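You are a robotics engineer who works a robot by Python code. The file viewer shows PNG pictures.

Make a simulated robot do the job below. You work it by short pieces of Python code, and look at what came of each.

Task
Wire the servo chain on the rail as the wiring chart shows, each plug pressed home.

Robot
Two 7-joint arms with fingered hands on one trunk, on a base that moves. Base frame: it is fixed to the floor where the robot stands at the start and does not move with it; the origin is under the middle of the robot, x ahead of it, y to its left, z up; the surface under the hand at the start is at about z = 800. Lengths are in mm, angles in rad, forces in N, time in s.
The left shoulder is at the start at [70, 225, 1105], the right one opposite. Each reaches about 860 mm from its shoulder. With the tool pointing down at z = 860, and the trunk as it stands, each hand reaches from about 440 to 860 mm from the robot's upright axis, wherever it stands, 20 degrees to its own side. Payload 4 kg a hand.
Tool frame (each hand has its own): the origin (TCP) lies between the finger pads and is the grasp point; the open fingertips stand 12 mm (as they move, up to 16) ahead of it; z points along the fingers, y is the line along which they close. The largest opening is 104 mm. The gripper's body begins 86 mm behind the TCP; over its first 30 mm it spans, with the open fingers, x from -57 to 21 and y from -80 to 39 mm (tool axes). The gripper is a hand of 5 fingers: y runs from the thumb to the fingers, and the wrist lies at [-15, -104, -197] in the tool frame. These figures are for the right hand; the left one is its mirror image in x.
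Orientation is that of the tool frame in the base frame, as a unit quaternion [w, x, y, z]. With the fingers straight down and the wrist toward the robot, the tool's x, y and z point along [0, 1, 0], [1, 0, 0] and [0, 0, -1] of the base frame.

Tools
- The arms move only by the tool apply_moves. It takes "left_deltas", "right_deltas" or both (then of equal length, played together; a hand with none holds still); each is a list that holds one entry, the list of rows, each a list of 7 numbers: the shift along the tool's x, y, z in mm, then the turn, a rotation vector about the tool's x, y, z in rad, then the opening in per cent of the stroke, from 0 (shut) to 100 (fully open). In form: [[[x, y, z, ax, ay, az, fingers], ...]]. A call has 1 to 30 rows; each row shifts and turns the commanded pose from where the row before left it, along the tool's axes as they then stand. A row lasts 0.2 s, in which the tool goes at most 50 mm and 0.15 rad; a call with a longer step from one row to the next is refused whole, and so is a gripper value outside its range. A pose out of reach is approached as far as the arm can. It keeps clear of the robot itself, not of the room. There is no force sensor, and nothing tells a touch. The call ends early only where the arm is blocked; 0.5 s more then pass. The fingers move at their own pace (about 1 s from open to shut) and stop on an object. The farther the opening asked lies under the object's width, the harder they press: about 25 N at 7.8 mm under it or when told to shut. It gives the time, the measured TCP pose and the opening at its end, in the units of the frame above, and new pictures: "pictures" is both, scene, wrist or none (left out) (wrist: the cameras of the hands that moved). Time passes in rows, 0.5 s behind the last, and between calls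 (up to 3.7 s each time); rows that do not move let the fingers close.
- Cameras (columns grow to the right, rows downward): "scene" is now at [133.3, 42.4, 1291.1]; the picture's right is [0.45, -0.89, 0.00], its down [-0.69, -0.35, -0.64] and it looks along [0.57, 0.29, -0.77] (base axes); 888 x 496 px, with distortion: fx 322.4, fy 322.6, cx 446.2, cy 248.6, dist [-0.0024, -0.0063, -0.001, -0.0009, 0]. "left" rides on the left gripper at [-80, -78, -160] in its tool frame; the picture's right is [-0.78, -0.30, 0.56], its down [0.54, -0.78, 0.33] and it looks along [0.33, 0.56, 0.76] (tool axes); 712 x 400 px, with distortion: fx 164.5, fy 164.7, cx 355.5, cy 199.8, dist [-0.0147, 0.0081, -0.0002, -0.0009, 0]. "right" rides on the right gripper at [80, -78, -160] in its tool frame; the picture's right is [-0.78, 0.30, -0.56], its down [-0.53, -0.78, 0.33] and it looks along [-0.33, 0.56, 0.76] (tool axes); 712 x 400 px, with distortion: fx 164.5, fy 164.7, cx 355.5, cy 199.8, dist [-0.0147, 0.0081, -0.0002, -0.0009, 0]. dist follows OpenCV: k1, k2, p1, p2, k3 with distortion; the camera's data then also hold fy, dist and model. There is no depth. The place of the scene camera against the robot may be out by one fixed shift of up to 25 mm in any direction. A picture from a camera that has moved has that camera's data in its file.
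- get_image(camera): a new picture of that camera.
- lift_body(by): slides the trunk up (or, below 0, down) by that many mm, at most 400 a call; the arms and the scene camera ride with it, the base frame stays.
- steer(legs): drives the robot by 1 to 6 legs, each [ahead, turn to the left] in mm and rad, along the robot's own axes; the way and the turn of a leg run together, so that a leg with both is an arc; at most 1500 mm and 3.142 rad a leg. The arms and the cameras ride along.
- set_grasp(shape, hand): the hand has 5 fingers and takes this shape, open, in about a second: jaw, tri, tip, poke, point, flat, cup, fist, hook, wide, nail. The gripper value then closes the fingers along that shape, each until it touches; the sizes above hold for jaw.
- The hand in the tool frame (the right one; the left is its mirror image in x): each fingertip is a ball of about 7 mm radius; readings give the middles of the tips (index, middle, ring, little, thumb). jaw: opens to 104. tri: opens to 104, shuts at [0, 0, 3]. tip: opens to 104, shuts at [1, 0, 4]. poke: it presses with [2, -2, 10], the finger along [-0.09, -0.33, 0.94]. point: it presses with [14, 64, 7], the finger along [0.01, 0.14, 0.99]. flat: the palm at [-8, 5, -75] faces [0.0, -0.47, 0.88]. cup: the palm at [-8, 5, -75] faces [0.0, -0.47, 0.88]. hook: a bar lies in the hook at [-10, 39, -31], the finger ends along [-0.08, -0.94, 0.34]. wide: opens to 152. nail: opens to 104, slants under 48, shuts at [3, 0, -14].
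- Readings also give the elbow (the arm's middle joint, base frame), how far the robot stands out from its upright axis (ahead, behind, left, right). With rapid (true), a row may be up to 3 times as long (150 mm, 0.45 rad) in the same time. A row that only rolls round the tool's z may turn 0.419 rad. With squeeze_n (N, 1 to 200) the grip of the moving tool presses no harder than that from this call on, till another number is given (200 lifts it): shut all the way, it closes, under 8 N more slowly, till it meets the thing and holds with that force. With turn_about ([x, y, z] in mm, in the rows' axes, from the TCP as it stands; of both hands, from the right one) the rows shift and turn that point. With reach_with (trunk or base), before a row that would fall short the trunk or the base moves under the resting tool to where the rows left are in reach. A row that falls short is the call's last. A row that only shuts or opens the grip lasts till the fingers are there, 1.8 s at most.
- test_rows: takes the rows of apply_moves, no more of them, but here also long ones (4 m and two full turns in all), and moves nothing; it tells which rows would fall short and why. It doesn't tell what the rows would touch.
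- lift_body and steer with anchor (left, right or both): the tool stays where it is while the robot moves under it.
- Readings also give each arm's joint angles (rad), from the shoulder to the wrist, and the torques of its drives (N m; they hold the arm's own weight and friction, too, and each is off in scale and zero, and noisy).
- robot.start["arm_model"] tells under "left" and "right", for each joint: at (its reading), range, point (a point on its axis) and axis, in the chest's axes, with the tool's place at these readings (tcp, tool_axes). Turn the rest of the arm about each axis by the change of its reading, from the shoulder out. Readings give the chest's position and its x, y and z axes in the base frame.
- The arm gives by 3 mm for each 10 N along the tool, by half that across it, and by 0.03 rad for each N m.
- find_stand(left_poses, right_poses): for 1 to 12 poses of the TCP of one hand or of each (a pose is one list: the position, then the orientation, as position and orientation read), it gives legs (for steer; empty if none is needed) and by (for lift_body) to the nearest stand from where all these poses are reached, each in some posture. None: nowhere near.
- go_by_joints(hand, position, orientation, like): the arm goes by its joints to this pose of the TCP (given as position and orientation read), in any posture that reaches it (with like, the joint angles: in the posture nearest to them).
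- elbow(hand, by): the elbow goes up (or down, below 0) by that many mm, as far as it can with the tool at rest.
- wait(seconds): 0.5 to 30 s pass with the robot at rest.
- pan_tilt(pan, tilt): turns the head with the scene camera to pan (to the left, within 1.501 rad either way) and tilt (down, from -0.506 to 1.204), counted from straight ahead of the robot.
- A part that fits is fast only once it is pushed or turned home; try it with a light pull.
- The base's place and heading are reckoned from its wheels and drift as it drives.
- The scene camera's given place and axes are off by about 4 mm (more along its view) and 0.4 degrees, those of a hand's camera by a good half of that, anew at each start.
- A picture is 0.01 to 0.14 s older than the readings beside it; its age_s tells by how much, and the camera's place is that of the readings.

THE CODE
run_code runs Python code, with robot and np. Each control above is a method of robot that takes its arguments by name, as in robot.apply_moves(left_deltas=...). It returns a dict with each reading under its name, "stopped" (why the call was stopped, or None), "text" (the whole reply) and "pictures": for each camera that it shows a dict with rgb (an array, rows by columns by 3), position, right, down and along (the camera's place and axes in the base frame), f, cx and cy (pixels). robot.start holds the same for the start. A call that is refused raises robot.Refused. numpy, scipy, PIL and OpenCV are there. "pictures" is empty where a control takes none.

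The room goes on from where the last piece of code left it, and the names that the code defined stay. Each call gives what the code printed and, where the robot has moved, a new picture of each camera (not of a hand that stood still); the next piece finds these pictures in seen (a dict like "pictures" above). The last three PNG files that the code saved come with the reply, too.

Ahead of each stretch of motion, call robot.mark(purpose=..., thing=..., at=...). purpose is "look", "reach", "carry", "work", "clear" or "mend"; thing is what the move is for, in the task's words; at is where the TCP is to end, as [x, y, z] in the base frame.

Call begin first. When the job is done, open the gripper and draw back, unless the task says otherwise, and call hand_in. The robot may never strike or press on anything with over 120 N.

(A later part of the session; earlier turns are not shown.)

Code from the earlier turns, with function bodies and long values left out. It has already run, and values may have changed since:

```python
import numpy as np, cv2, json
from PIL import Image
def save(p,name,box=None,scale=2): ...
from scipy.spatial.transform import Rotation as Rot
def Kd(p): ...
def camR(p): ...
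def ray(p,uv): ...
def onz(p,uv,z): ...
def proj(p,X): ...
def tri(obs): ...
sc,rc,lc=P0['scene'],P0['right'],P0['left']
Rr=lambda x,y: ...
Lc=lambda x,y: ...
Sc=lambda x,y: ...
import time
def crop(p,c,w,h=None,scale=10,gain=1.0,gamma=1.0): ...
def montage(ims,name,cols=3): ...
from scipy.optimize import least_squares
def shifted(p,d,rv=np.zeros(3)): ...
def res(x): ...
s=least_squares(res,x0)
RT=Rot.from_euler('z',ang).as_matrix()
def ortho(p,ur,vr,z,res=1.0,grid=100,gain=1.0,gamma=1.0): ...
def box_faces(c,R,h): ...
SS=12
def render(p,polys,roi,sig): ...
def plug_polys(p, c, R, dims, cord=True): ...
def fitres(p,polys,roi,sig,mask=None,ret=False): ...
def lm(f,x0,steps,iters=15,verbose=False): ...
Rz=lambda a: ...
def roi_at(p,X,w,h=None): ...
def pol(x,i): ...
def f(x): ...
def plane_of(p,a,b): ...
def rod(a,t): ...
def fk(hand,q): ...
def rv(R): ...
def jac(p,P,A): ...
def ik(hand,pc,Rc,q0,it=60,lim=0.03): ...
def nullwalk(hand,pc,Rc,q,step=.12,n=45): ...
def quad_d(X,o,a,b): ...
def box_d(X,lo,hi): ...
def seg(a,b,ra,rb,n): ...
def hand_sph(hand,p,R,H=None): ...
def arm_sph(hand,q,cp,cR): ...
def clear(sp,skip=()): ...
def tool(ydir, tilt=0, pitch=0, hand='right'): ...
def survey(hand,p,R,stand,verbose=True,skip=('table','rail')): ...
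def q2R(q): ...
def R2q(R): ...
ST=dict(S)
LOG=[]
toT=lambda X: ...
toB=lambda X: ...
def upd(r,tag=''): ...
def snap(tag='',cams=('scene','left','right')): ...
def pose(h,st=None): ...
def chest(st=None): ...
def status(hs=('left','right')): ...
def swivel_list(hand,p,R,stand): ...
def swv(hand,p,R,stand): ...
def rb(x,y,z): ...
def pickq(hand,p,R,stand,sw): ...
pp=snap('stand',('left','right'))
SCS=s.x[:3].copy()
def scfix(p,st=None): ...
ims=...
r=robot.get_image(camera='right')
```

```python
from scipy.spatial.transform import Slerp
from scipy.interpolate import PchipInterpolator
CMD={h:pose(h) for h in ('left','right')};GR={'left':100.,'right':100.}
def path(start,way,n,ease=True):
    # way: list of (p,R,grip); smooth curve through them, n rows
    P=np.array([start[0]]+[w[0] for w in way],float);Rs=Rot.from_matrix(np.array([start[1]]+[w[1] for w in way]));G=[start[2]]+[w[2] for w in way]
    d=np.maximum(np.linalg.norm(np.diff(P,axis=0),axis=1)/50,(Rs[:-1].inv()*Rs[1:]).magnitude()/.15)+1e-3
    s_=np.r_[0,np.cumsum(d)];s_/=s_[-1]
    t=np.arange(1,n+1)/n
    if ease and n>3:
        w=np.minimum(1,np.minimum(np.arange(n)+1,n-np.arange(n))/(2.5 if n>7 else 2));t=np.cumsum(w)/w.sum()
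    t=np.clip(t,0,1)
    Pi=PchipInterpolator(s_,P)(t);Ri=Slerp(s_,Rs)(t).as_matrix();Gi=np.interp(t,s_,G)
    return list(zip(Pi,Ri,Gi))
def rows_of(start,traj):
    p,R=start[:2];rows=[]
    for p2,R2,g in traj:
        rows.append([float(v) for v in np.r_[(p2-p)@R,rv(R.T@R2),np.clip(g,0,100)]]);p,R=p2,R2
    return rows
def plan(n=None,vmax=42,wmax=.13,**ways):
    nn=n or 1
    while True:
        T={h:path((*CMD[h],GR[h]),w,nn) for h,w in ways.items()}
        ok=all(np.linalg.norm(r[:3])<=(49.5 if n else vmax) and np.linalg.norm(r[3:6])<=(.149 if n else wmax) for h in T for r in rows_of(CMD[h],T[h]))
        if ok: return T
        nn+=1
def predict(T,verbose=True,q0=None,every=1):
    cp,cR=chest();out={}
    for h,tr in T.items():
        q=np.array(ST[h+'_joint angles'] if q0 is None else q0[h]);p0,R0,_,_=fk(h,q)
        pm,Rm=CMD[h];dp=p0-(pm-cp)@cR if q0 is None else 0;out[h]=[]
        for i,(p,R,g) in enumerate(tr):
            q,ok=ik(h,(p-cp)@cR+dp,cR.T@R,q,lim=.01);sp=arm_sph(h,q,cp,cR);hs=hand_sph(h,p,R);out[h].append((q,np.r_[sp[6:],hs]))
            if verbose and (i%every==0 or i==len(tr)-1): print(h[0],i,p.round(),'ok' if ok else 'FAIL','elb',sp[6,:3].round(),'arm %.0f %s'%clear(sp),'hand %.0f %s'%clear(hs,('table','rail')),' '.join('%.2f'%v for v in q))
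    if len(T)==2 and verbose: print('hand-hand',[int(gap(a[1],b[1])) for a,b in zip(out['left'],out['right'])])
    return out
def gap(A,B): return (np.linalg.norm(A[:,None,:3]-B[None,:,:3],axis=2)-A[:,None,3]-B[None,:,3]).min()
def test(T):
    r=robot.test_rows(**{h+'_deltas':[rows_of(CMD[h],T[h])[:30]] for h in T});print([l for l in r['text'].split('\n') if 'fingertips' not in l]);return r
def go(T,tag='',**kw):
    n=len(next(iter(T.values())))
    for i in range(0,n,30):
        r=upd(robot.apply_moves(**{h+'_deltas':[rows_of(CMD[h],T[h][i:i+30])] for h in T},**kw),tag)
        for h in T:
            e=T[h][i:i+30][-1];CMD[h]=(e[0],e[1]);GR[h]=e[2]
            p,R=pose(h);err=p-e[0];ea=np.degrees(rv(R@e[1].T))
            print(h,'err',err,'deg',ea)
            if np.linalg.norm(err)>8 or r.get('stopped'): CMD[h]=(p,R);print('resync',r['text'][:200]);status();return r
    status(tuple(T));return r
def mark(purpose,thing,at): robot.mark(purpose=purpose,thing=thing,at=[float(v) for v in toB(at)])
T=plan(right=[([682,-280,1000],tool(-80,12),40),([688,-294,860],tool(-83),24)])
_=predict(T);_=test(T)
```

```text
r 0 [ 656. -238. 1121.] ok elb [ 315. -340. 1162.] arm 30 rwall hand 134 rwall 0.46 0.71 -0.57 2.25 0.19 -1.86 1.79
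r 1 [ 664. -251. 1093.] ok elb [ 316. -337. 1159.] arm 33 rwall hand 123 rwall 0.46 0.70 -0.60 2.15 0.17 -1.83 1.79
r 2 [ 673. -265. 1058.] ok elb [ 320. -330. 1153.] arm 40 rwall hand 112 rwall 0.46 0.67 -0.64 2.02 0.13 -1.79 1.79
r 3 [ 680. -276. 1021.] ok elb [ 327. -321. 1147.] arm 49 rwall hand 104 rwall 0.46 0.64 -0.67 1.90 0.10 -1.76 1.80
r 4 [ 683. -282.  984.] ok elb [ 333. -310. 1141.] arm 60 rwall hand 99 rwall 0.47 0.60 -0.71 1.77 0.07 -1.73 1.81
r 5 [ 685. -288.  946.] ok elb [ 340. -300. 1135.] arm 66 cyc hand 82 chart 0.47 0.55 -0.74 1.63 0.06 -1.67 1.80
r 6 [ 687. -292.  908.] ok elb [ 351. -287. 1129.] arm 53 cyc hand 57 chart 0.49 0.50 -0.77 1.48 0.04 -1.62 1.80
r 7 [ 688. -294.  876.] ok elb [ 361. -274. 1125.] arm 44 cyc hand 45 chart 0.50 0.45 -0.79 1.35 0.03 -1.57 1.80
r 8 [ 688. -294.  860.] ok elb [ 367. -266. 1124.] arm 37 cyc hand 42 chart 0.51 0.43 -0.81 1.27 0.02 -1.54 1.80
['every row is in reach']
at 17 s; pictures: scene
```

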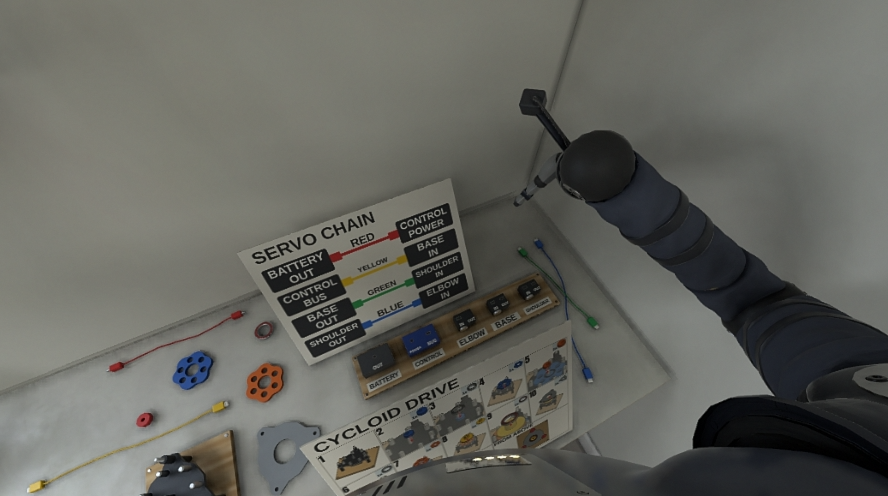

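```python
def draw_sph(p,sp,im=None,scale=2,col=(255,255,0)):
    if im is None: im=cv2.resize(p['rgb'],None,fx=scale,fy=scale,interpolation=cv2.INTER_CUBIC);im=(np.clip(im/255*1.5,0,1)**.8*255).astype(np.uint8)
    for c in sp:
        X=toB(c[:3]);d=X-p['position'];D=np.linalg.norm(d);d/=D
        if D<c[3]*1.3 or d@p['along']<.35: continue
        a=np.cross(d,[0,0,1.]);a/=np.linalg.norm(a);b=np.cross(d,a);t=np.linspace(0,2*np.pi,30)[:,None]
        uv=(proj(p,X+c[3]*(np.cos(t)*a+np.sin(t)*b)/np.sqrt(1-(c[3]/D)**2))+.5)*scale
        cv2.polylines(im,[uv.astype(np.int32)],True,col,1,cv2.LINE_AA)
    return im
mark('reach','green lead',[688,-294,806])
r=upd(robot.set_grasp(shape='nail',hand='right'));print(ST['right_fingertips'],ST['right_opening'])
T=plan(right=[([680,-276,1030],tool(-80,14),50),([686,-290,950],tool(-83,4),24)])
pr=predict(T,every=10)
go(T,'g1');print(ST['right_fingertips'],ST['right_opening'])
pp=snap('g1')
cp,cR=chest();p=scfix(pp['scene'])
im=draw_sph(p,arm_sph('right',ST['right_joint angles'],cp,cR));im=draw_sph(p,hand_sph('right',*pose('right')),im,col=(0,255,255))
Image.fromarray(im[200:,800:]).save('a.png')
Image.fromarray(crop(pp['right'],(365,230),130,110,scale=9,gain=2,gamma=.7)[0]).save('b.png')
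```

```text
[[0.3, 58.1, 2.3], [-9.5, -2.8, -42.2], [-26.1, -8.0, -49.5], [-35.9, -9.0, -55.1], [-0.4, -59.1, 2.2]] 97.6
r 0 [ 658. -241. 1118.] ok elb [ 316. -339. 1162.] arm 31 rwall hand 132 rwall 0.47 0.71 -0.58 2.23 0.19 -1.86 1.79
r 5 [ 686. -290.  950.] ok elb [ 354. -296. 1138.] arm 70 cyc hand 77 chart 0.52 0.53 -0.75 1.59 0.07 -1.74 1.78
right err [ 1.5 -2.   0.5] deg [-0.3 -0.1 -0.1]
t 20.4 chest [ 227.8  126.6 1383.7] head -14.3
right p [ 687.5 -292.   950.5] open 29.6 elbow [ 353.7 -296.3 1137.3] q 0.52 0.53 -0.74 1.58 0.07 -1.74 1.78 arm 71 cyc hand 77 chart
[[1.6, 19.6, -12.8], [-9.0, -4.5, -46.6], [-24.7, -6.9, -55.0], [-36.6, -7.8, -62.7], [2.1, -24.4, -15.0]] 29.6
at 20 s; pictures: scene, right, a.png, b.png
```

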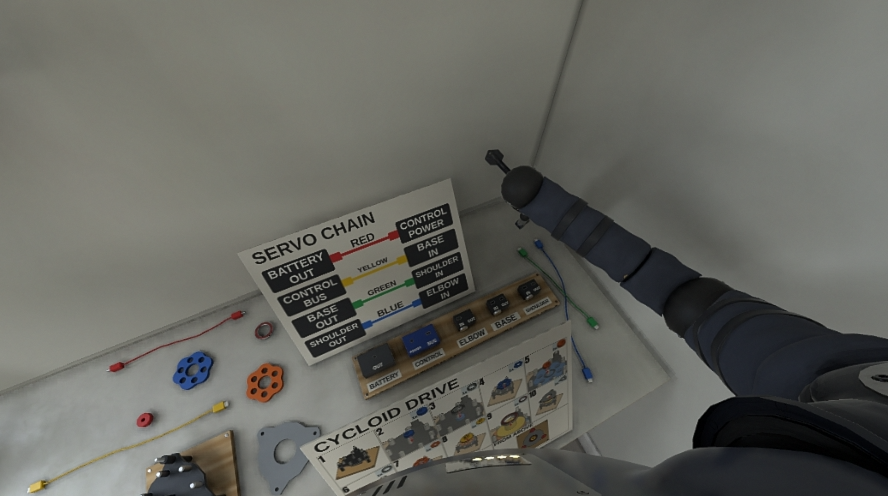

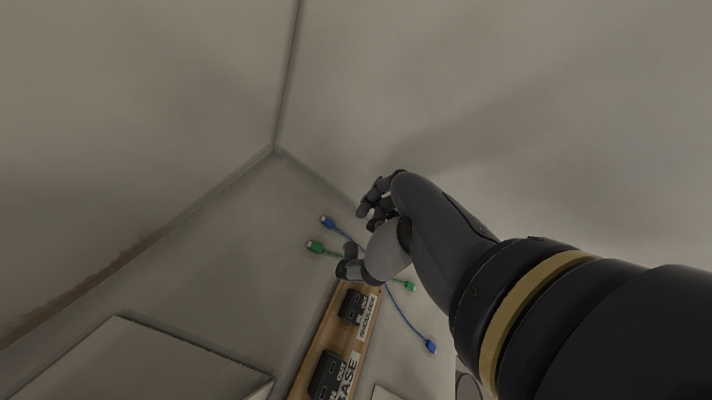

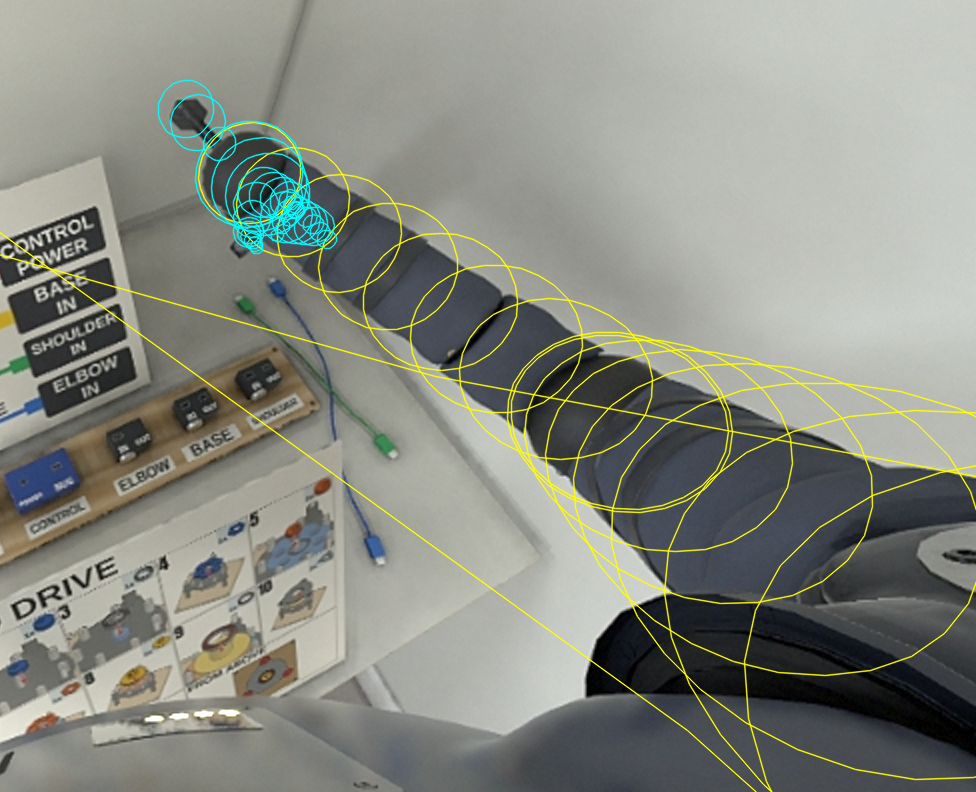

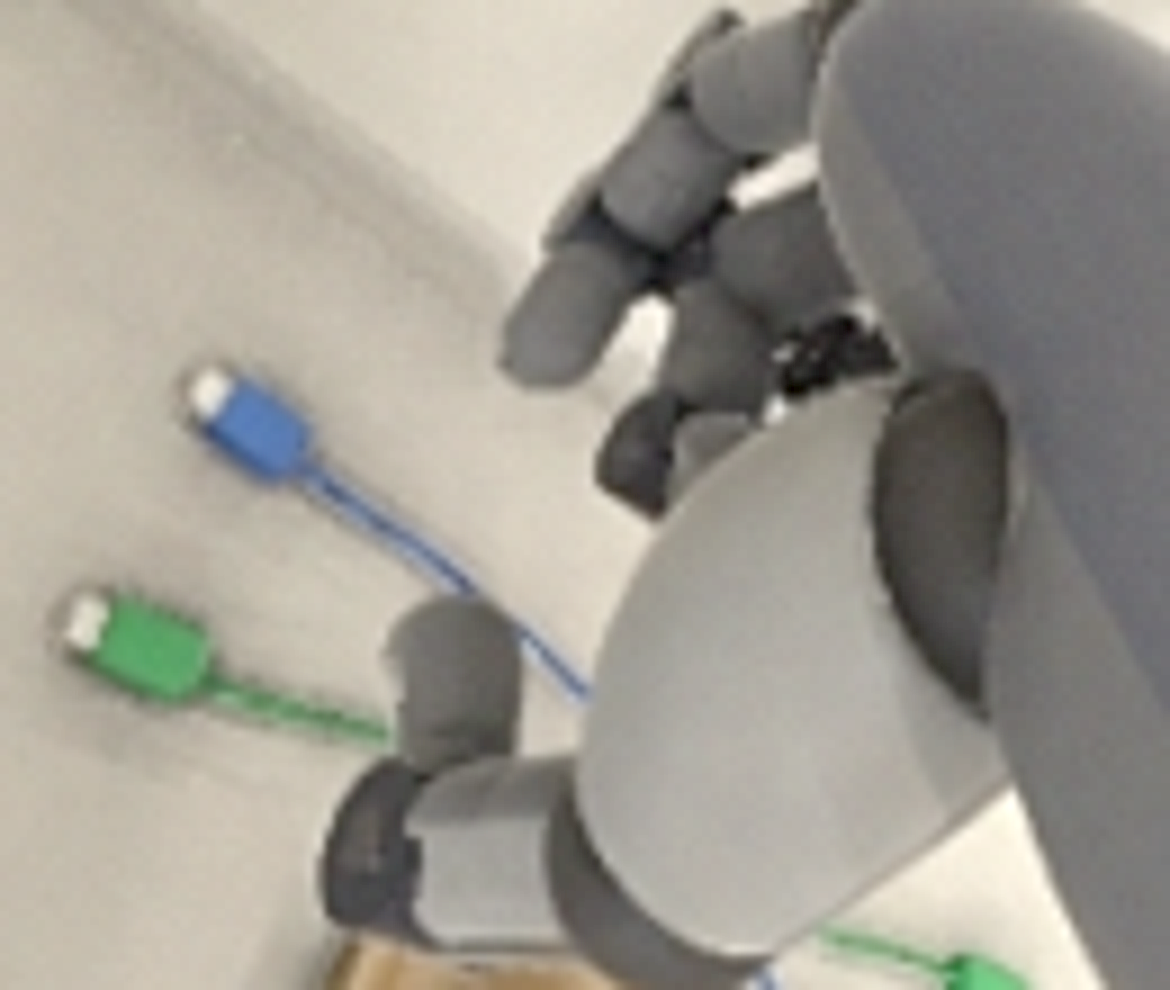

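```python
def arm_sph(hand,q,cp,cR):
    p,R,P,A=fk(hand,q);P=cp+P@cR.T
    return np.r_[seg(P[1],P[3],62,50,7),seg(P[3],P[5],48,40,10)]
HAND=np.r_[seg([-15,-104,-197],[-15,-65,-145],41,36,3),seg([0,-50,-122],[2,8,-68],24,20,4),seg([-35,-50,-122],[-38,8,-68],24,20,4),
 seg([2,-50,-100],[0,-45,-50],22,16,3),seg([0,-45,-50],[0,-16,3],12,7,5),seg([6,15,-60],[5,36,-28],11,10,3),seg([5,36,-28],[1,16,3],9,7,4),
 seg([-12,28,-28],[-46,20,-40],11,10,4),seg([-10,3,-30],[-40,0,-45],9,9,4),np.array([[83,-84,-168,22],[45,-80,-165,12]])]
# cameras expressed in the bench frame
def bcam(p):
    q=dict(p);q['position']=toT(p['position']);R=RT.T@camR(p);q['right'],q['down'],q['along']=R.T;q['R']=R;return q
def mkcam(p,pos,R):
    q=dict(p);q['position']=pos;q['right'],q['down'],q['along']=R.T;q['R']=R;return q
def fproj(c,X):
    Y=(np.atleast_2d(X)-c['position'])@c['R'];d=c['dist'];zz=np.maximum(Y[:,2],1e-3);x=Y[:,0]/zz;y=Y[:,1]/zz;r2=np.minimum(x*x+y*y,12);f=1+d[0]*r2+d[1]*r2**2
    return np.c_[c['f']*(x*f+2*d[2]*x*y+d[3]*(r2+2*x*x))+c['cx'],c['fy']*(y*f+d[2]*(r2+2*y*y)+2*d[3]*x*y)+c['cy']]
CAL={'left':np.zeros(6),'right':np.zeros(6),'scene':np.zeros(6),'shift':SCS.copy(),'odo':{}}
def standid(L): 
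    return 0 if L['st']['clock']<5 else 1 if L['st']['clock']<13 else 2
DP={}
def rvm(v):
    t=np.linalg.norm(v);return np.eye(3) if t<1e-12 else rod(v/t,t)
def cam_of(L,cal=None,dp=None):
    cal=cal or CAL
    if 'b' not in L: L['b']=bcam(L['p'])
    b=L['b'];pos=b['position'].copy();R=b['R'];m=cal[L['cam']]
    pos=pos+R@m[:3];R=R@rvm(m[3:])
    if L['cam']=='scene': pos=pos+RT.T@Rz(L['st']['robot x, y, heading'][2])@cal['shift']
    d=DP.get(L['n'],np.zeros(6)) if dp is None else dp
    pos=pos+d[:3];R=rvm(d[3:])@R
    o=cal['odo'].get(standid(L))
    if o is not None:
        Q=rod([0,0,1],o[2]);c0=np.array([230,130,0.]);pos=Q@(pos-c0)+c0+[o[0],o[1],0];R=Q@R
    return mkcam(b,pos,R)
def gray(L):
    if 'g' not in L: L['g']=cv2.cvtColor(L['p']['rgb'],cv2.COLOR_RGB2GRAY).astype(np.float32)
    return L['g']
def rect(c,img,X,A,hw,res):
    a=np.arange(-hw[0],hw[0]+1e-6,res);b=np.arange(-hw[1],hw[1]+1e-6,res);aa,bb=np.meshgrid(a,b)
    P=X+aa.ravel()[:,None]*A[0]+bb.ravel()[:,None]*A[1];uv=fproj(c,P)
    ins=(uv[:,0].min()>1)&(uv[:,1].min()>1)&(uv[:,0].max()<img.shape[1]-2)&(uv[:,1].max()<img.shape[0]-2)&(((P-c['position'])@c['R'][:,2]).min()>20)
    return cv2.remap(img,uv[:,0].reshape(aa.shape).astype(np.float32),uv[:,1].reshape(aa.shape).astype(np.float32),cv2.INTER_CUBIC),ins
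def pixsize(c,X,A):
    J=(fproj(c,np.array([X+A[0],X+A[1]]))-fproj(c,X)).T;sv=np.linalg.svd(J)[1];return 1/sv[1]
AH=np.array([[0,-1,0],[-1,0,0.]]);AC=np.array([[0,-1,0],[-.506,0,-.8625]]);AY=np.array([[-.032,-.9995,0],[-.502,.016,-.8646]])
FE=[]
def addf(name,X,A,hw,ref): FE.append(dict(name=name,X=np.array(X,float),A=A,hw=hw,ref=ref,uv=fproj(cam_of(LOG[ref]),np.array(X,float))[0]))
print([(L['n'],L['tag'],L['cam']) for L in LOG])
# 0 start scene, 1 start right, 2 start left
for nm,v in (('BAT',155),('CON',50),('ELB',-60),('BASE',-150),('SH',-240)):
    for dv in (19,-19): addf('lab%s%+d'%(nm,dv),[539,v+dv,812],AH,(20,13),1 if v>-200 else 2)
for nm,u,v,z in (('batT',567,155,845),('powT',566,70,835),('busT',566,30.5,835)): addf(nm,[u,v,z],AH,(14,6),1)
for nm,v,rf in (('elbT',-60,1),('baseT',-150,1),('shT',-240,2)): addf(nm,[571,v,835],AH,(19,5),rf)
for nm,v,z in (('batS',154.5,845),('powS',70,835),('busS',30.5,835)): addf(nm,[586.3,v,z],AH,(11,9),1)
def plane_feats(nm,o,A,size,ref,n):
    c=cam_of(LOG[ref]);ctr=o+A[0]*size[0]/2+A[1]*size[1]/2;im,_=rect(c,gray(LOG[ref]),ctr,A,(size[0]/2,size[1]/2),1.)
    m=np.zeros(im.shape,np.uint8);m[24:-24,24:-24]=1
    for q in cv2.goodFeaturesToTrack(cv2.GaussianBlur(im,(0,0),1.5),n,.05,45,mask=m,blockSize=31)[:,0]: addf(nm,o+A[0]*q[0]+A[1]*q[1],A,(20,20),ref)
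plane_feats('chart',np.array([794,296,1064.]),AC,(420,300),2,30)
plane_feats('cyc',np.array([451,259,1063.]),AY,(420,300),0,20)
def match(F,L,srch=7):
    c=cam_of(L);X=F['X'];n=np.cross(F['A'][1],F['A'][0]);d=c['position']-X
    if n@d/np.linalg.norm(d)<.3: return None
    ps=pixsize(c,X,F['A'])
    if ps>5: return None
    res=.5;cr=cam_of(LOG[F['ref']]);o,v=ray(cr,F['uv']);Xr=o+v*((X-o)@n)/(v@n);pr_=pixsize(cr,X,F['A'])
    Tm,_=rect(cr,gray(LOG[F['ref']]),Xr,F['A'],F['hw'],res)
    I,ins=rect(c,gray(L),X,F['A'],(F['hw'][0]+srch,F['hw'][1]+srch),res)
    if not ins: return None
    sg=.45*np.sqrt(abs(ps**2-pr_**2))/res+.01
    if ps>pr_: Tm=cv2.GaussianBlur(Tm,(0,0),sg)
    else: I=cv2.GaussianBlur(I,(0,0),sg)
    M=cv2.matchTemplate(I,Tm,cv2.TM_CCOEFF_NORMED);j,i=np.unravel_index(M.argmax(),M.shape)
    if M[j,i]<.85 or not(0<i<M.shape[1]-1 and 0<j<M.shape[0]-1): return None
    gx=(M[j,i+1]-M[j,i-1])/2;gy=(M[j+1,i]-M[j-1,i])/2;H=np.array([[M[j,i+1]-2*M[j,i]+M[j,i-1],0],[0,M[j+1,i]-2*M[j,i]+M[j-1,i]]]);H[0,1]=H[1,0]=(M[j+1,i+1]+M[j-1,i-1]-M[j+1,i-1]-M[j-1,i+1])/4
    dd=np.clip(-np.linalg.solve(H,[gx,gy]),-1,1)
    return fproj(c,X+F['A'][0]*((i+dd[0])*res-srch)+F['A'][1]*((j+dd[1])*res-srch))[0],M[j,i]
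def collect(Ls,srch=7):
    O=[]
    for L in Ls:
        for k,F in enumerate(FE):
            if L['n']==F['ref']: O.append((L['n'],k,F['uv']));continue
            m=match(F,L,srch)
            if m: O.append((L['n'],k,m[0]))
    return O
from scipy.sparse import lil_matrix
def BA(O,verbose=True):
    ns=sorted({o[0] for o in O});ks=sorted({o[1] for o in O});ods=sorted({standid(LOG[n]) for n in ns}-{2})
    by={n:(np.array([ks.index(o[1]) for o in O if o[0]==n]),np.array([o[2] for o in O if o[0]==n])) for n in ns}
    x0=np.r_[CAL['left'],CAL['right'],CAL['scene'],CAL['shift'],np.concatenate([CAL['odo'].get(i,np.zeros(3)) for i in ods]),np.concatenate([DP.get(n,np.zeros(6)) for n in ns]),np.concatenate([FE[k]['X'] for k in ks])]
    a=21+3*len(ods);b=a+6*len(ns);X0=x0[b:].copy()
    sig=np.r_[[2,2,2,.004,.004,.004]*2,[3,3,4,.007,.007,.007],[15]*3,[5,5,.01]*len(ods),[.6,.6,.6,.0015,.0015,.0015]*len(ns),[20]*(3*len(ks))]
    def un(x): return {'left':x[:6],'right':x[6:12],'scene':x[12:18],'shift':x[18:21],'odo':{i:x[21+3*j:24+3*j] for j,i in enumerate(ods)}}
    def f(x):
        cal=un(x);X=x[b:].reshape(-1,3);r=[((fproj(cam_of(LOG[n],cal,x[a+6*j:a+6*j+6]),X[by[n][0]])-by[n][1])/.15).ravel() for j,n in enumerate(ns)]
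        r=np.concatenate(r);r=np.sign(r)*np.sqrt(4*np.log1p(r*r/4))
        return np.r_[r,(x-np.r_[np.zeros(b),X0])/sig]
    Sp=lil_matrix((2*len(O)+len(x0),len(x0)));row=0
    for j,n in enumerate(ns):
        for k in by[n][0]:
            Sp[row:row+2,:a]=1;Sp[row:row+2,a+6*j:a+6*j+6]=1;Sp[row:row+2,b+3*k:b+3*k+3]=1;row+=2
    for i in range(len(x0)): Sp[row+i,i]=1
    from scipy.optimize._numdiff import approx_derivative,group_columns
    gr=group_columns(Sp.tocsc())
    jf=lambda x:approx_derivative(f,x,method='2-point',abs_step=sig*1e-4,sparsity=(Sp.tocsc(),gr)).toarray()
    so=least_squares(f,x0,jac=jf,x_scale=sig,max_nfev=40);x=so.x;CAL.update(un(x))
    for j,n in enumerate(ns): DP[n]=x[a+6*j:a+6*j+6]
    for j,k in enumerate(ks): FE[k]['X']=x[b+3*j:b+3*j+3]
    C=np.linalg.inv(so.jac.T@so.jac);sd=np.sqrt(np.diag(C))
    if verbose:
        for j,nm in enumerate(('left','right','scene')): print(nm,np.round(x[6*j:6*j+3],2).tolist(),np.round(np.degrees(x[6*j+3:6*j+6]),3).tolist(),'sd',np.round(sd[6*j:6*j+3],2).tolist(),np.round(np.degrees(sd[6*j+3:6*j+6]),3).tolist())
        print('shift',CAL['shift'],'odo',{k:(v[:2],round(np.degrees(v[2]),2)) for k,v in CAL['odo'].items()})
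        for n in ns:
            e=fproj(cam_of(LOG[n]),np.array([FE[ks[k]]['X'] for k in by[n][0]]))-by[n][1]
            print(n,LOG[n]['tag'],LOG[n]['cam'],len(e),'med %.2f'%np.median(np.abs(e)),DP[n][:3],np.round(np.degrees(DP[n][3:]),2).tolist())
t=time.time()
for it in range(2):
    O=collect(LOG,9 if it==0 else 4);BA(O,it==1)
print(time.time()-t)
for F in FE[:19]: print(F['name'],F['X'],sum(FE[o[1]] is F for o in O))
```

```text
[(0, 'start', 'scene'), (1, 'start', 'right'), (2, 'start', 'left'), (3, 'lifted', 'scene'), (4, 'lifted', 'left'), (5, 'lifted', 'right'), (6, 'turned', 'scene'), (7, 'turned', 'left'), (8, 'turned', 'right'), (9, 'ready', 'right'), (10, 'stand', 'scene'), (11, 'stand', 'scene'), (12, 'stand', 'left'), (13, 'stand', 'right'), (14, 'g1', 'scene'), (15, 'g1', 'left'), (16, 'g1', 'right')]
left [1.11, -0.3, -1.08] [0.02, -0.01, 0.24] sd [1.02, 0.85, 1.09] [0.078, 0.064, 0.093]
right [1.12, -0.73, 0.44] [-0.056, 0.098, 0.142] sd [0.78, 0.78, 1.12] [0.07, 0.065, 0.097]
scene [-6.59, -3.39, 2.99] [-0.49, 0.083, -0.003] sd [1.13, 2.09, 2.85] [0.051, 0.076, 0.097]
shift [ 3.3  8.3 -7.9] odo {0: (array([-1.2, -1.7]), np.float64(0.22)), 1: (array([ 1.2, -1.4]), np.float64(0.48))}
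0 start scene 40 med 0.03 [-0.4  1.1  0.4] [0.01, 0.04, 0.03]
1 start right 40 med 0.03 [-0.1  0.5 -0.2] [0.05, -0.05, 0.07]
2 start left 57 med 0.03 [ 0.4 -1.3  0.2] [0.01, -0.06, 0.09]
3 lifted scene 51 med 0.02 [-0.6  0.7  0.1] [0.01, 0.01, 0.04]
4 lifted left 54 med 0.03 [ 0.1 -0.3 -1.1] [-0.02, -0.0, 0.05]
5 lifted right 42 med 0.04 [ 0.6 -0.7  0.6] [-0.0, -0.09, -0.05]
6 turned scene 44 med 0.03 [ 2.1 -0.4 -0.8] [0.02, -0.06, -0.03]
7 turned left 24 med 0.03 [-1.2 -0.1 -0.1] [0.01, 0.07, -0.21]
8 turned right 30 med 0.05 [-0.3  0.1 -0.1] [-0.03, -0.0, 0.0]
9 ready right 33 med 0.03 [-0.6  0.4 -0.9] [0.07, 0.12, 0.03]
10 stand scene 50 med 0.02 [-0.5  0.4 -0.1] [0.01, -0.02, -0.02]
11 stand scene 63 med 0.02 [ 0.1 -0.2  0.3] [0.01, 0.02, -0.01]
12 stand left 40 med 0.02 [-0.   0.4  0.5] [-0.02, 0.01, 0.02]
13 stand right 19 med 0.02 [-0.  -0.1  0.5] [-0.0, 0.07, -0.04]
14 g1 scene 63 med 0.02 [ 0.3 -0.2  0.2] [0.01, 0.02, -0.01]
15 g1 left 40 med 0.02 [0.2 0.3 0.5] [-0.01, 0.01, 0.02]
16 g1 right 3 med 0.03 [ 0.1 -0.4  0.1] [-0.05, -0.0, 0.03]
12.98090410232544
labBAT+19 [539.6 173.3 812.2] 11
labBAT-19 [539.6 135.2 812.5] 11
labCON+19 [539.8  68.2 812.5] 11
labCON-19 [539.9  30.1 812.4] 10
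labELB+19 [540.  -41.9 812.5] 9
labELB-19 [540.  -79.9 812.5] 11
labBASE+19 [ 540.2 -131.9  812.3] 9
labBASE-19 [ 540.3 -169.9  812.2] 7
labSH+19 [ 537.8 -222.1  812.1] 9
labSH-19 [ 537.9 -259.9  812.2] 9
batT [567.8 154.9 844.1] 11
powT [567.1  69.7 834. ] 11
busT [566.8  30.  834.3] 10
elbT [572.  -60.7 836.9] 11
baseT [ 572.2 -150.5  837. ] 8
shT [ 569.5 -239.8  836.4] 8
batS [587.  154.5 843.8] 4
powS [587.1  69.8 833.7] 3
busS [587.3  29.7 834.6] 5
at 20 s; pictures: none, as the robot has not moved
```

```python
def proj(p,X):
    if 'R' not in p: p=mkcam(p,np.array(p['position'],float),camR(p))
    uv=fproj(p,np.array(X,float));return uv if len(uv)>1 else uv[0]
_d=np.array([[a,b,c] for a in (0,.5,1) for b in (0,.5,1) for c in (0,.5,1) if max(a,b,c)==1]);_d/=np.linalg.norm(_d,axis=1)[:,None]
_sg=np.array([[a,b,c] for a in(1,-1) for b in (1,-1) for c in (1,-1)])
def rbox_pts(c,R,h,r): return c+(_sg[:,None,:]*((np.array(h)-r)[None,None,:]+r*_d[None])).reshape(-1,3)@R.T
def cyl_pts(c,R,hl,r,n=24):
    t=np.linspace(0,2*np.pi,n,endpoint=False);ring=np.c_[np.zeros(n),r*np.cos(t),r*np.sin(t)]
    return c+np.r_[ring+[hl,0,0],ring-[hl,0,0]]@R.T
def fillhull(lab,p,q,roi,l):
    uv=(proj(p,q)-roi[:2]+.5)*SS-.5;cv2.fillConvexPoly(lab,cv2.convexHull(np.round(uv*16).astype(np.int32)),int(l),cv2.LINE_8,4)
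def render(p,polys,roi,sig):
    x0,y0,w,h=roi;lab=np.zeros((h*SS,w*SS),np.uint8);roi=np.array(roi)
    for l,q in polys:
        if isinstance(l,list):
            m=np.zeros_like(lab);fillhull(m,p,q,roi,1);t_=np.full_like(lab,l[0][0])
            for l2,q2 in l: fillhull(t_,p,q2,roi,l2)
            lab=np.where(m>0,t_,lab)
        else: fillhull(lab,p,q,roi,l)
    out=[]
    for l in range(12):
        b=(lab==l)
        if not b.any(): out.append(np.zeros((h,w),np.float32));continue
        m=cv2.resize(b.astype(np.float32),(w,h),interpolation=cv2.INTER_AREA);out.append(cv2.GaussianBlur(m,(0,0),sig))
    return np.array(out)
def plug_polys(p,c,R,dims,cord=True):
    L,W,T_,nl,nw,nt,rr=dims;o=np.array(p['position'])
    body=[([(1+i,q) for i,(q,n) in enumerate(box_faces(c,R,[L/2,W/2,T_/2])) if n@(o-q.mean(0))>0],rbox_pts(c,R,[L/2,W/2,T_/2],rr))]
    nose=[(7+i//2,q) for i,(q,n) in enumerate(box_faces(c+R[:,0]*(L+nl)/2,R,[nl/2,nw/2,nt/2])) if n@(o-q.mean(0))>0]
    cd=[(10,cyl_pts(c-R[:,0]*(L+16)/2,R,8,1.6,8))] if cord else []
    return (cd+body+nose) if R[:,0]@(o-c)>0 else (nose+body+cd)
def showfit(items,name,cols=4,size=280):
    ims=[]
    for p,polys,roi,sig,mask in items:
        x0_,y0_,w,h=roi
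        for a in (p['rgb'][y0_:y0_+h,x0_:x0_+w],np.clip(fitres(p,polys,roi,sig,mask,ret=True),0,255)*(1 if mask is None else mask[...,None])):
            ims.append(cv2.resize((np.clip(a/255*1.7,0,1)**.8*255).astype(np.uint8),(size,size*h//w),interpolation=cv2.INTER_NEAREST))
    montage(ims,name,cols)
PL={'gf':[688,-294,804.5,.13],'bf':[692,-349,804.5,-.06],'gn':[447,-337,804.5,3.23],'bn':[358,-251,804.5,2.88]}
ob=[('gf',16,30),('gf',2,24),('gf',14,22),('gf',15,26),('bf',16,26),('bf',2,26),('bf',14,22),('gn',0,26),('gn',14,24),('gn',1,20),('bn',0,28),('bn',1,24),('bn',14,24),('bn',16,26)]
cs=[cam_of(LOG[n]) for k,n,w in ob];rois=[roi_at(c,PL[k][:3],w) for c,(k,n,w) in zip(cs,ob)];keys=list(PL)
def pol(x,i):
    j=8+4*keys.index(ob[i][0]);return plug_polys(cs[i],x[j:j+3],Rz(x[j+3]),x[:7])
def f(x): return np.concatenate([fitres(cs[i],pol(x,i),rois[i],x[7]) for i in range(len(ob))])
x0=np.r_[21.5,14.5,8.5,7,10,3,1.5,.55,np.concatenate([PL[k] for k in keys])]
t=time.time();x,sd,rms=lm(f,x0,np.r_[[.3]*7,.05,[.3,.3,.3,.03]*4],iters=10);print(time.time()-t)
print(np.round(x,2).tolist(),rms)
showfit([(cs[i],pol(x,i),rois[i],x[7],None) for i in range(len(ob))],'a.png',6,220)
```

```text
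18.897130489349365
[21.98, 14.41, 8.92, 6.22, 9.48, 3.01, 1.99, 0.56, 685.54, -296.2, 803.26, 0.15, 690.11, -351.14, 802.94, -0.05, 447.9, -338.62, 804.61, 3.24, 358.76, -252.86, 804.51, 2.89] 4.056535806817576
at 20 s; pictures: a.png
```

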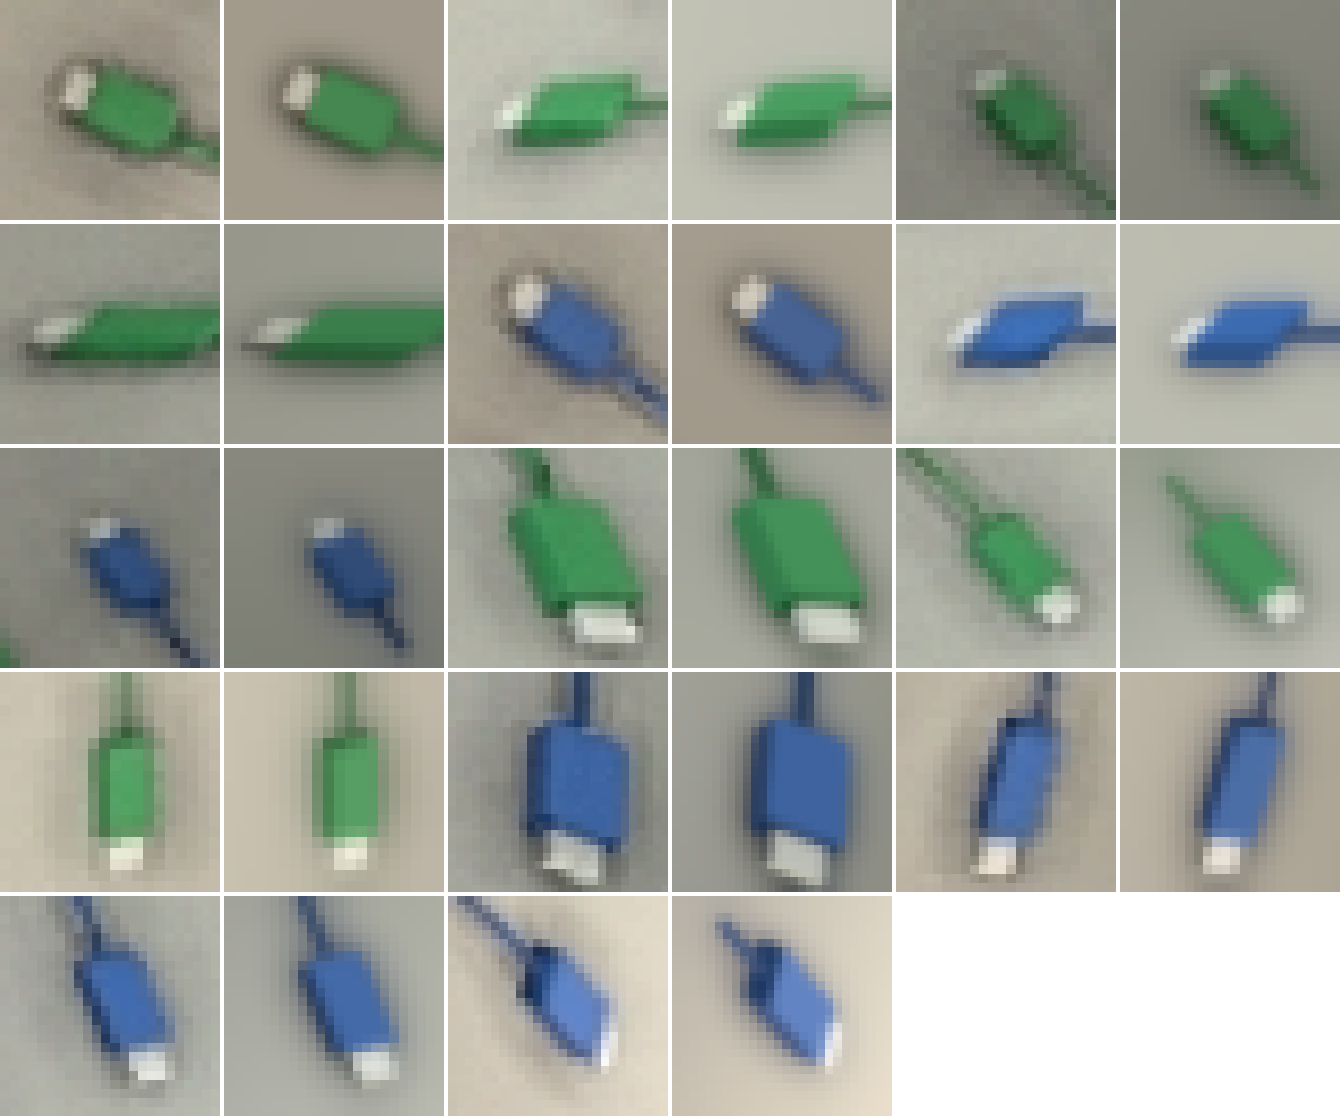

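```python
DIM=[22,14.3,8.8,6.5,9.5,3,2]
Rg=tool(-81.4);pg=np.array([685.5,-296.2,808])-Rg@[2.2,-1.8,-14]
CMD['right']=pose('right')[0]*.7+CMD['right'][0]*.3,CMD['right'][1]
T=plan(right=[(pg+[0,0,60],Rg,24),(pg,Rg,24)]);pr=predict(T,every=2)
T=plan(right=[(pg+[0,0,60],Rg,24),(pg+[0,0,16],Rg,24)])
if min(clear(arm_sph('right',q,*chest()))[0] for q,_ in pr['right'])>12:
    go(T,'g2');print(ST['right_fingertips'],ST['right_opening'],ST['right_joint torques'])
    pp=snap('g2',('right','scene'))
    Image.fromarray(crop(pp['right'],(360,235),90,80,scale=12,gain=2,gamma=.7)[0]).save('b.png')
```

```text
r 0 [ 686. -294.  931.] ok elb [ 354. -293. 1134.] arm 72 cyc hand 73 chart 0.51 0.51 -0.76 1.53 0.06 -1.69 1.78
r 2 [ 684. -298.  853.] ok elb [ 361. -271. 1123.] arm 45 cyc hand 55 chart 0.50 0.44 -0.81 1.27 0.02 -1.51 1.79
r 4 [ 684. -298.  794.] ok elb [ 373. -247. 1115.] arm 26 cyc hand 56 chart 0.50 0.36 -0.85 1.03 -0.02 -1.33 1.84
right err [-0.9  1.1  0.8] deg [-0.  -0.1 -0.3]
t 22.4 chest [ 228.2  127.9 1382.5] head -14.3
right p [ 682.7 -297.3  810.8] open 25.1 elbow [ 365.9 -257.1 1113.2] q 0.49 0.39 -0.83 1.12 -0.02 -1.39 1.83 arm 28 cyc hand 53 chart
[[2.7, 20.5, -13.9], [-9.0, -4.5, -46.6], [-24.5, -7.4, -56.5], [-36.6, -7.8, -62.7], [1.8, -20.2, -15.4]] 25.1 [11.41, 3.48, 4.62, 4.58, -0.96, -0.06, -0.19]
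at 22 s; pictures: scene, right, b.png
```

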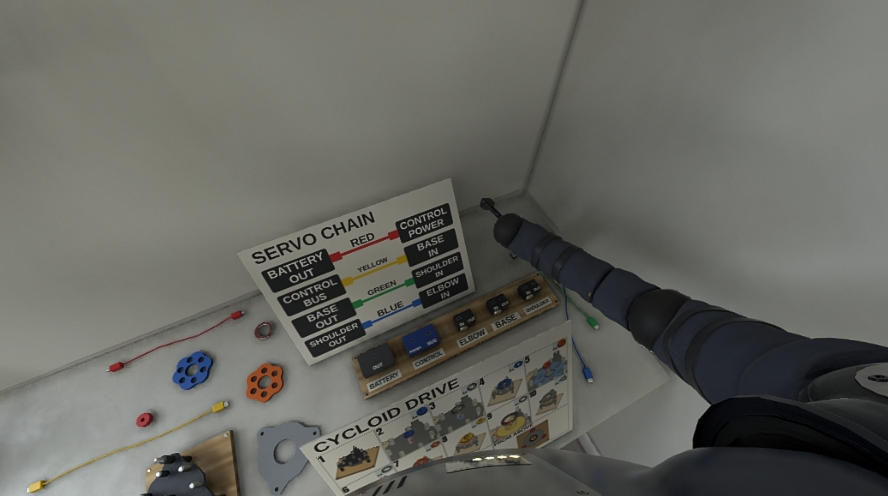

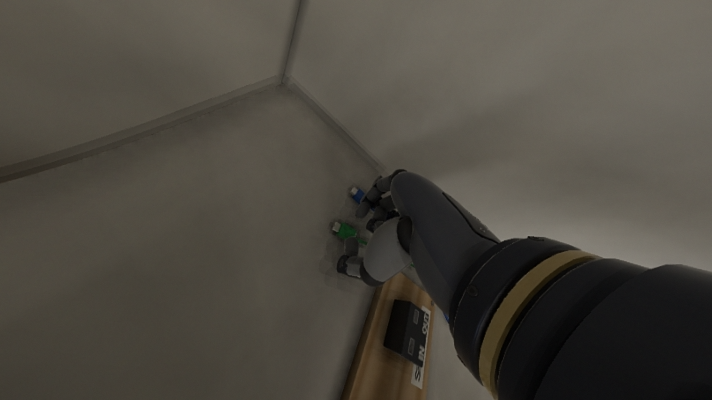

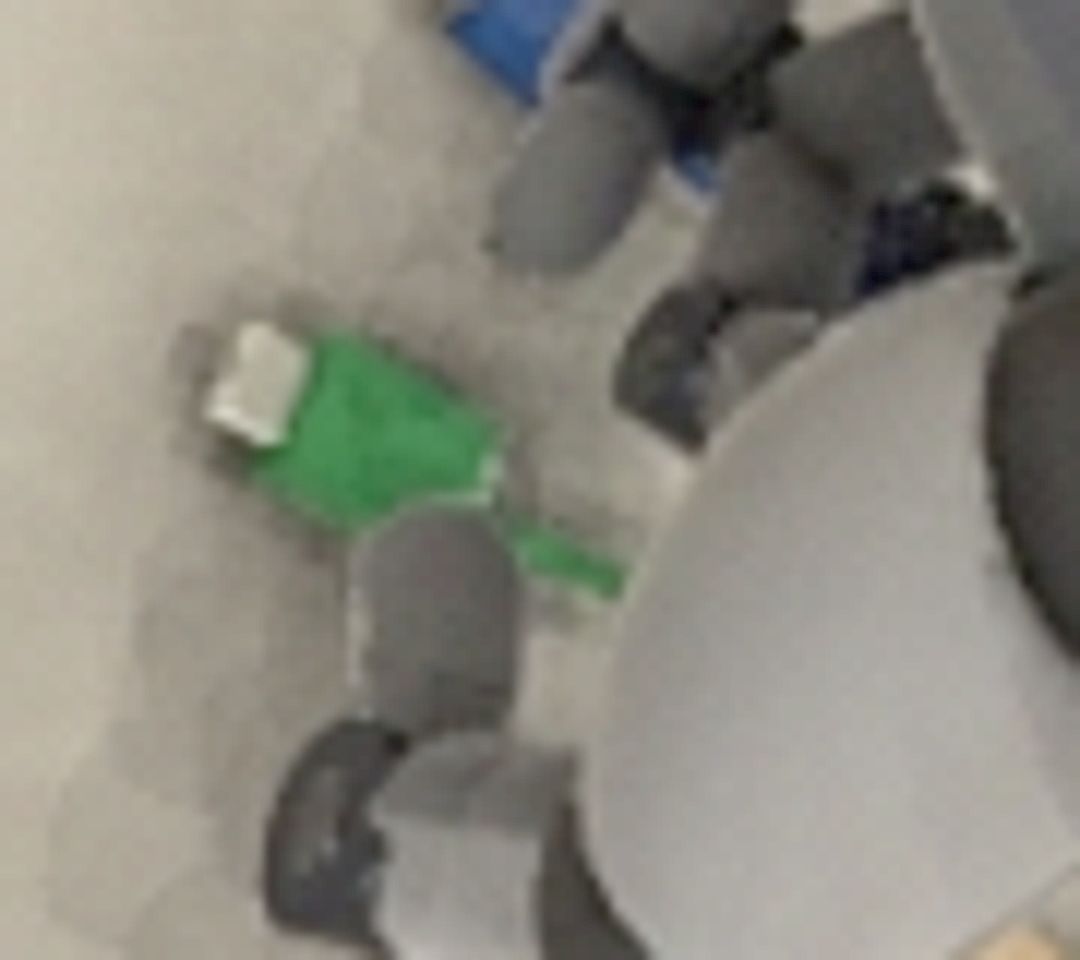

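```python
def last(cam): return [L for L in LOG if L['cam']==cam][-1]
MOUNT={h:(np.array([sx*80,-78,-160.]),None) for h,sx in (('left',-1),('right',1))}
for h in MOUNT:
    Ls=[L for L in LOG if L['cam']==h]
    Rm=Rot.from_matrix([q2R(L['st'][h+'_orientation']).T@camR(L['p']) for L in Ls]).mean().as_matrix()
    print(h,np.mean([(L['p']['position']-np.array(L['st'][h+'_position']))@q2R(L['st'][h+'_orientation']) for L in Ls],0),np.round(Rm,4).tolist())
    MOUNT[h]=(MOUNT[h][0],Rm)
def toolcam(L):
    h=L['cam'];p,R=MOUNT[h];return mkcam(L['p'],p+R@CAL[h][:3],R@rvm(CAL[h][3:]))
def tool_from_cam(L,c=None):
    c=c or cam_of(L);tc=toolcam(L);R=c['R']@tc['R'].T;return c['position']-R@tc['position'],R
def occl_mask(c,roi,sph,pad=1.):
    x0,y0,w,h=roi;yy,xx=np.mgrid[y0:y0+h,x0:x0+w];K,d=Kd(c)
    n=cv2.undistortPoints(np.c_[xx.ravel(),yy.ravel()].astype(float)[:,None],K,d)[:,0];v=np.c_[n,np.ones(len(n))]@c['R'].T;v/=np.linalg.norm(v,axis=1)[:,None]
    m=np.ones(len(v),bool)
    for s_ in sph: m&=np.linalg.norm(np.cross(v,s_[:3]-c['position']),axis=1)>s_[3]+pad
    return m.reshape(h,w)
L=last('right');c=cam_of(L);pt,Rt=tool_from_cam(L);print(pt)
roi=roi_at(c,[687,-296,803.5],34,28)
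th=pt+Rt@np.array(ST['right_fingertips'][4])
mask=occl_mask(c,roi,seg(th,th+Rt@[0,-30,-8],8,9,6))
po=lambda x:plug_polys(c,np.array([x[0],x[1],803.5]),Rz(x[2]),DIM)
x,sd,rms=lm(lambda x:fitres(c,po(x),roi,.55,mask),[685.5,-296,.15],[.3,.3,.02]);print(np.round(x,2).tolist(),rms,'in tool',(np.array([x[0],x[1],803.5])-pt)@Rt)
showfit([(c,po(x),roi,.55,mask)],'a.png',2,500)
im,o=crop(c,(360,235),90,80,scale=12,gain=2,gamma=.7);tc=toolcam(L)
for t_ in np.array(ST['right_fingertips'])[[0,4]]:
    uv=(proj(tc,t_)-o+.5)*12;cv2.circle(im,tuple(uv.astype(int)),int(12*164.5*7/np.linalg.norm(t_-tc['position'])),(255,0,0),1)
Image.fromarray(im).save('b.png')
```

```text
left [ -80.6  -78.3 -158.8] [[-0.7757, 0.536, 0.3331], [-0.2971, -0.7758, 0.5567], [0.5568, 0.3328, 0.761]]
right [  80.3  -77.8 -159.2] [[-0.7757, -0.535, -0.3348], [0.2954, -0.7766, 0.5564], [-0.5577, 0.3327, 0.7605]]
[ 684.  -298.4  810.5]
[685.75, -296.76, 0.14] 4.388416754090112 in tool [ 1.9 -1.4  7. ]
at 22 s; pictures: a.png, b.png
```

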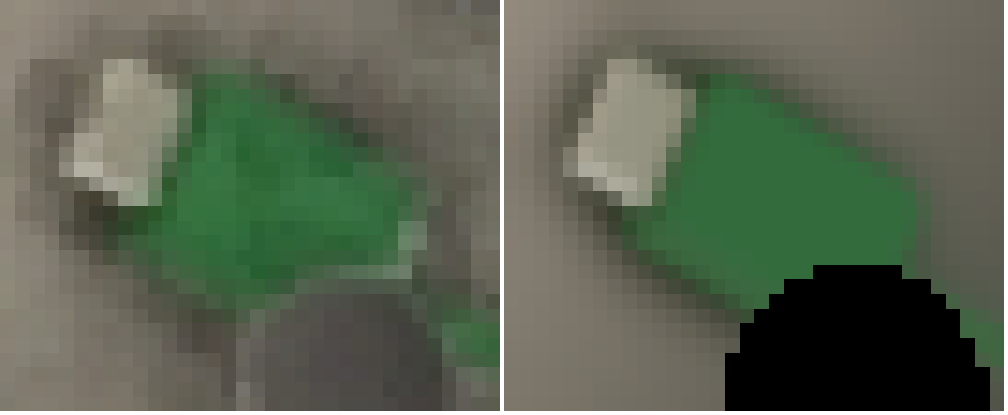

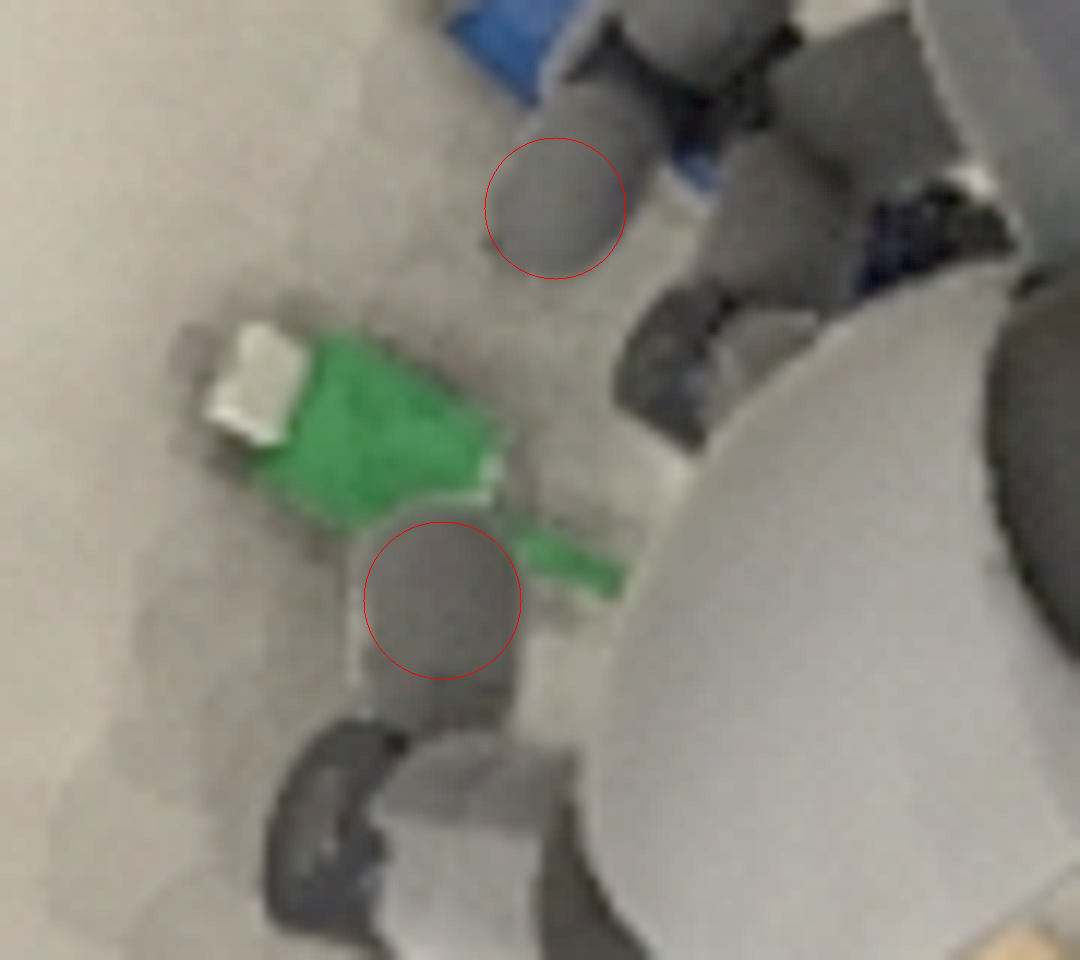

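```python
p,R=CMD['right'];p1=p+R@[-.3,-1.4,10];p2=p+R@[-.3,-1.4,19.3]
T={'right':[(p1,R,24),(p+R@[-.3,-1.4,16],R,24),(p2,R,24)]}
go(T,'g3');print(ST['right_fingertips'],ST['right_joint torques'])
go({'right':[(p2,R,0)]},'g3',squeeze_n=5);print(ST['right_fingertips'],ST['right_joint torques'])
a=snap('g3',('right',))['right']
mark('carry','green lead',[600,-120,1380])
go({'right':[(p2+[0,0,8*i],R,0) for i in (1,2,3,4)]},'g4');print(ST['right_fingertips'],ST['right_joint torques'])
b=snap('g4',('right',))['right']
montage([crop(q,(360,230),70,70,scale=11,gain=2,gamma=.7)[0] for q in (a,b)],'a.png',2)
```

```text
right err [-1.1 -0.5  1.7] deg [-0.1 -0.2 -0.3]
t 23.5 chest [ 228.2  127.7 1382.7] head -14.3
right p [ 682.  -297.5  792.4] open 25.6 elbow [ 370.4 -243.9 1110.4] q 0.49 0.35 -0.83 1.03 -0.04 -1.33 1.84 arm 23 cyc hand 54 chart
[[2.4, 19.5, -14.1], [-9.0, -4.5, -46.6], [-24.5, -7.4, -56.5], [-36.6, -7.8, -62.7], [1.8, -20.2, -15.4]] [10.36, 1.96, 3.97, 4.56, -0.63, -0.03, -0.12]
right err [-0.9 -1.1  1.6] deg [-0.3 -0.4 -0.4]
t 24.2 chest [ 228.5  127.6 1382.6] head -14.3
right p [ 682.2 -298.   792.3] open 16.7 elbow [ 370.4 -243.9 1110.4] q 0.49 0.35 -0.83 1.03 -0.04 -1.33 1.84 arm 23 cyc hand 55 chart
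[[2.7, 14.3, -14.3], [-9.0, -4.5, -46.6], [-24.5, -7.4, -56.5], [-36.6, -7.8, -62.7], [2.4, -15.1, -14.8]] [9.62, 1.88, 3.8, 4.6, -0.41, -0.02, -0.16]
right err [-1.6  1.3  0.4] deg [-0.  -0.2 -0.4]
t 25.4 chest [ 228.4  127.4 1383.3] head -14.3
right p [ 681.5 -295.7  823.1] open 9.9 elbow [ 361.3 -255.7 1114.8] q 0.48 0.40 -0.81 1.17 -0.02 -1.43 1.81 arm 31 cyc hand 52 chart
[[3.1, 11.7, -13.0], [-9.3, -4.4, -54.6], [-24.9, -6.4, -63.2], [-35.8, -7.0, -67.8], [2.7, -14.9, -15.5]] [11.06, 3.25, 4.59, 5.08, -0.99, -0.16, -0.1]
at 25 s; pictures: scene, right, a.png
```

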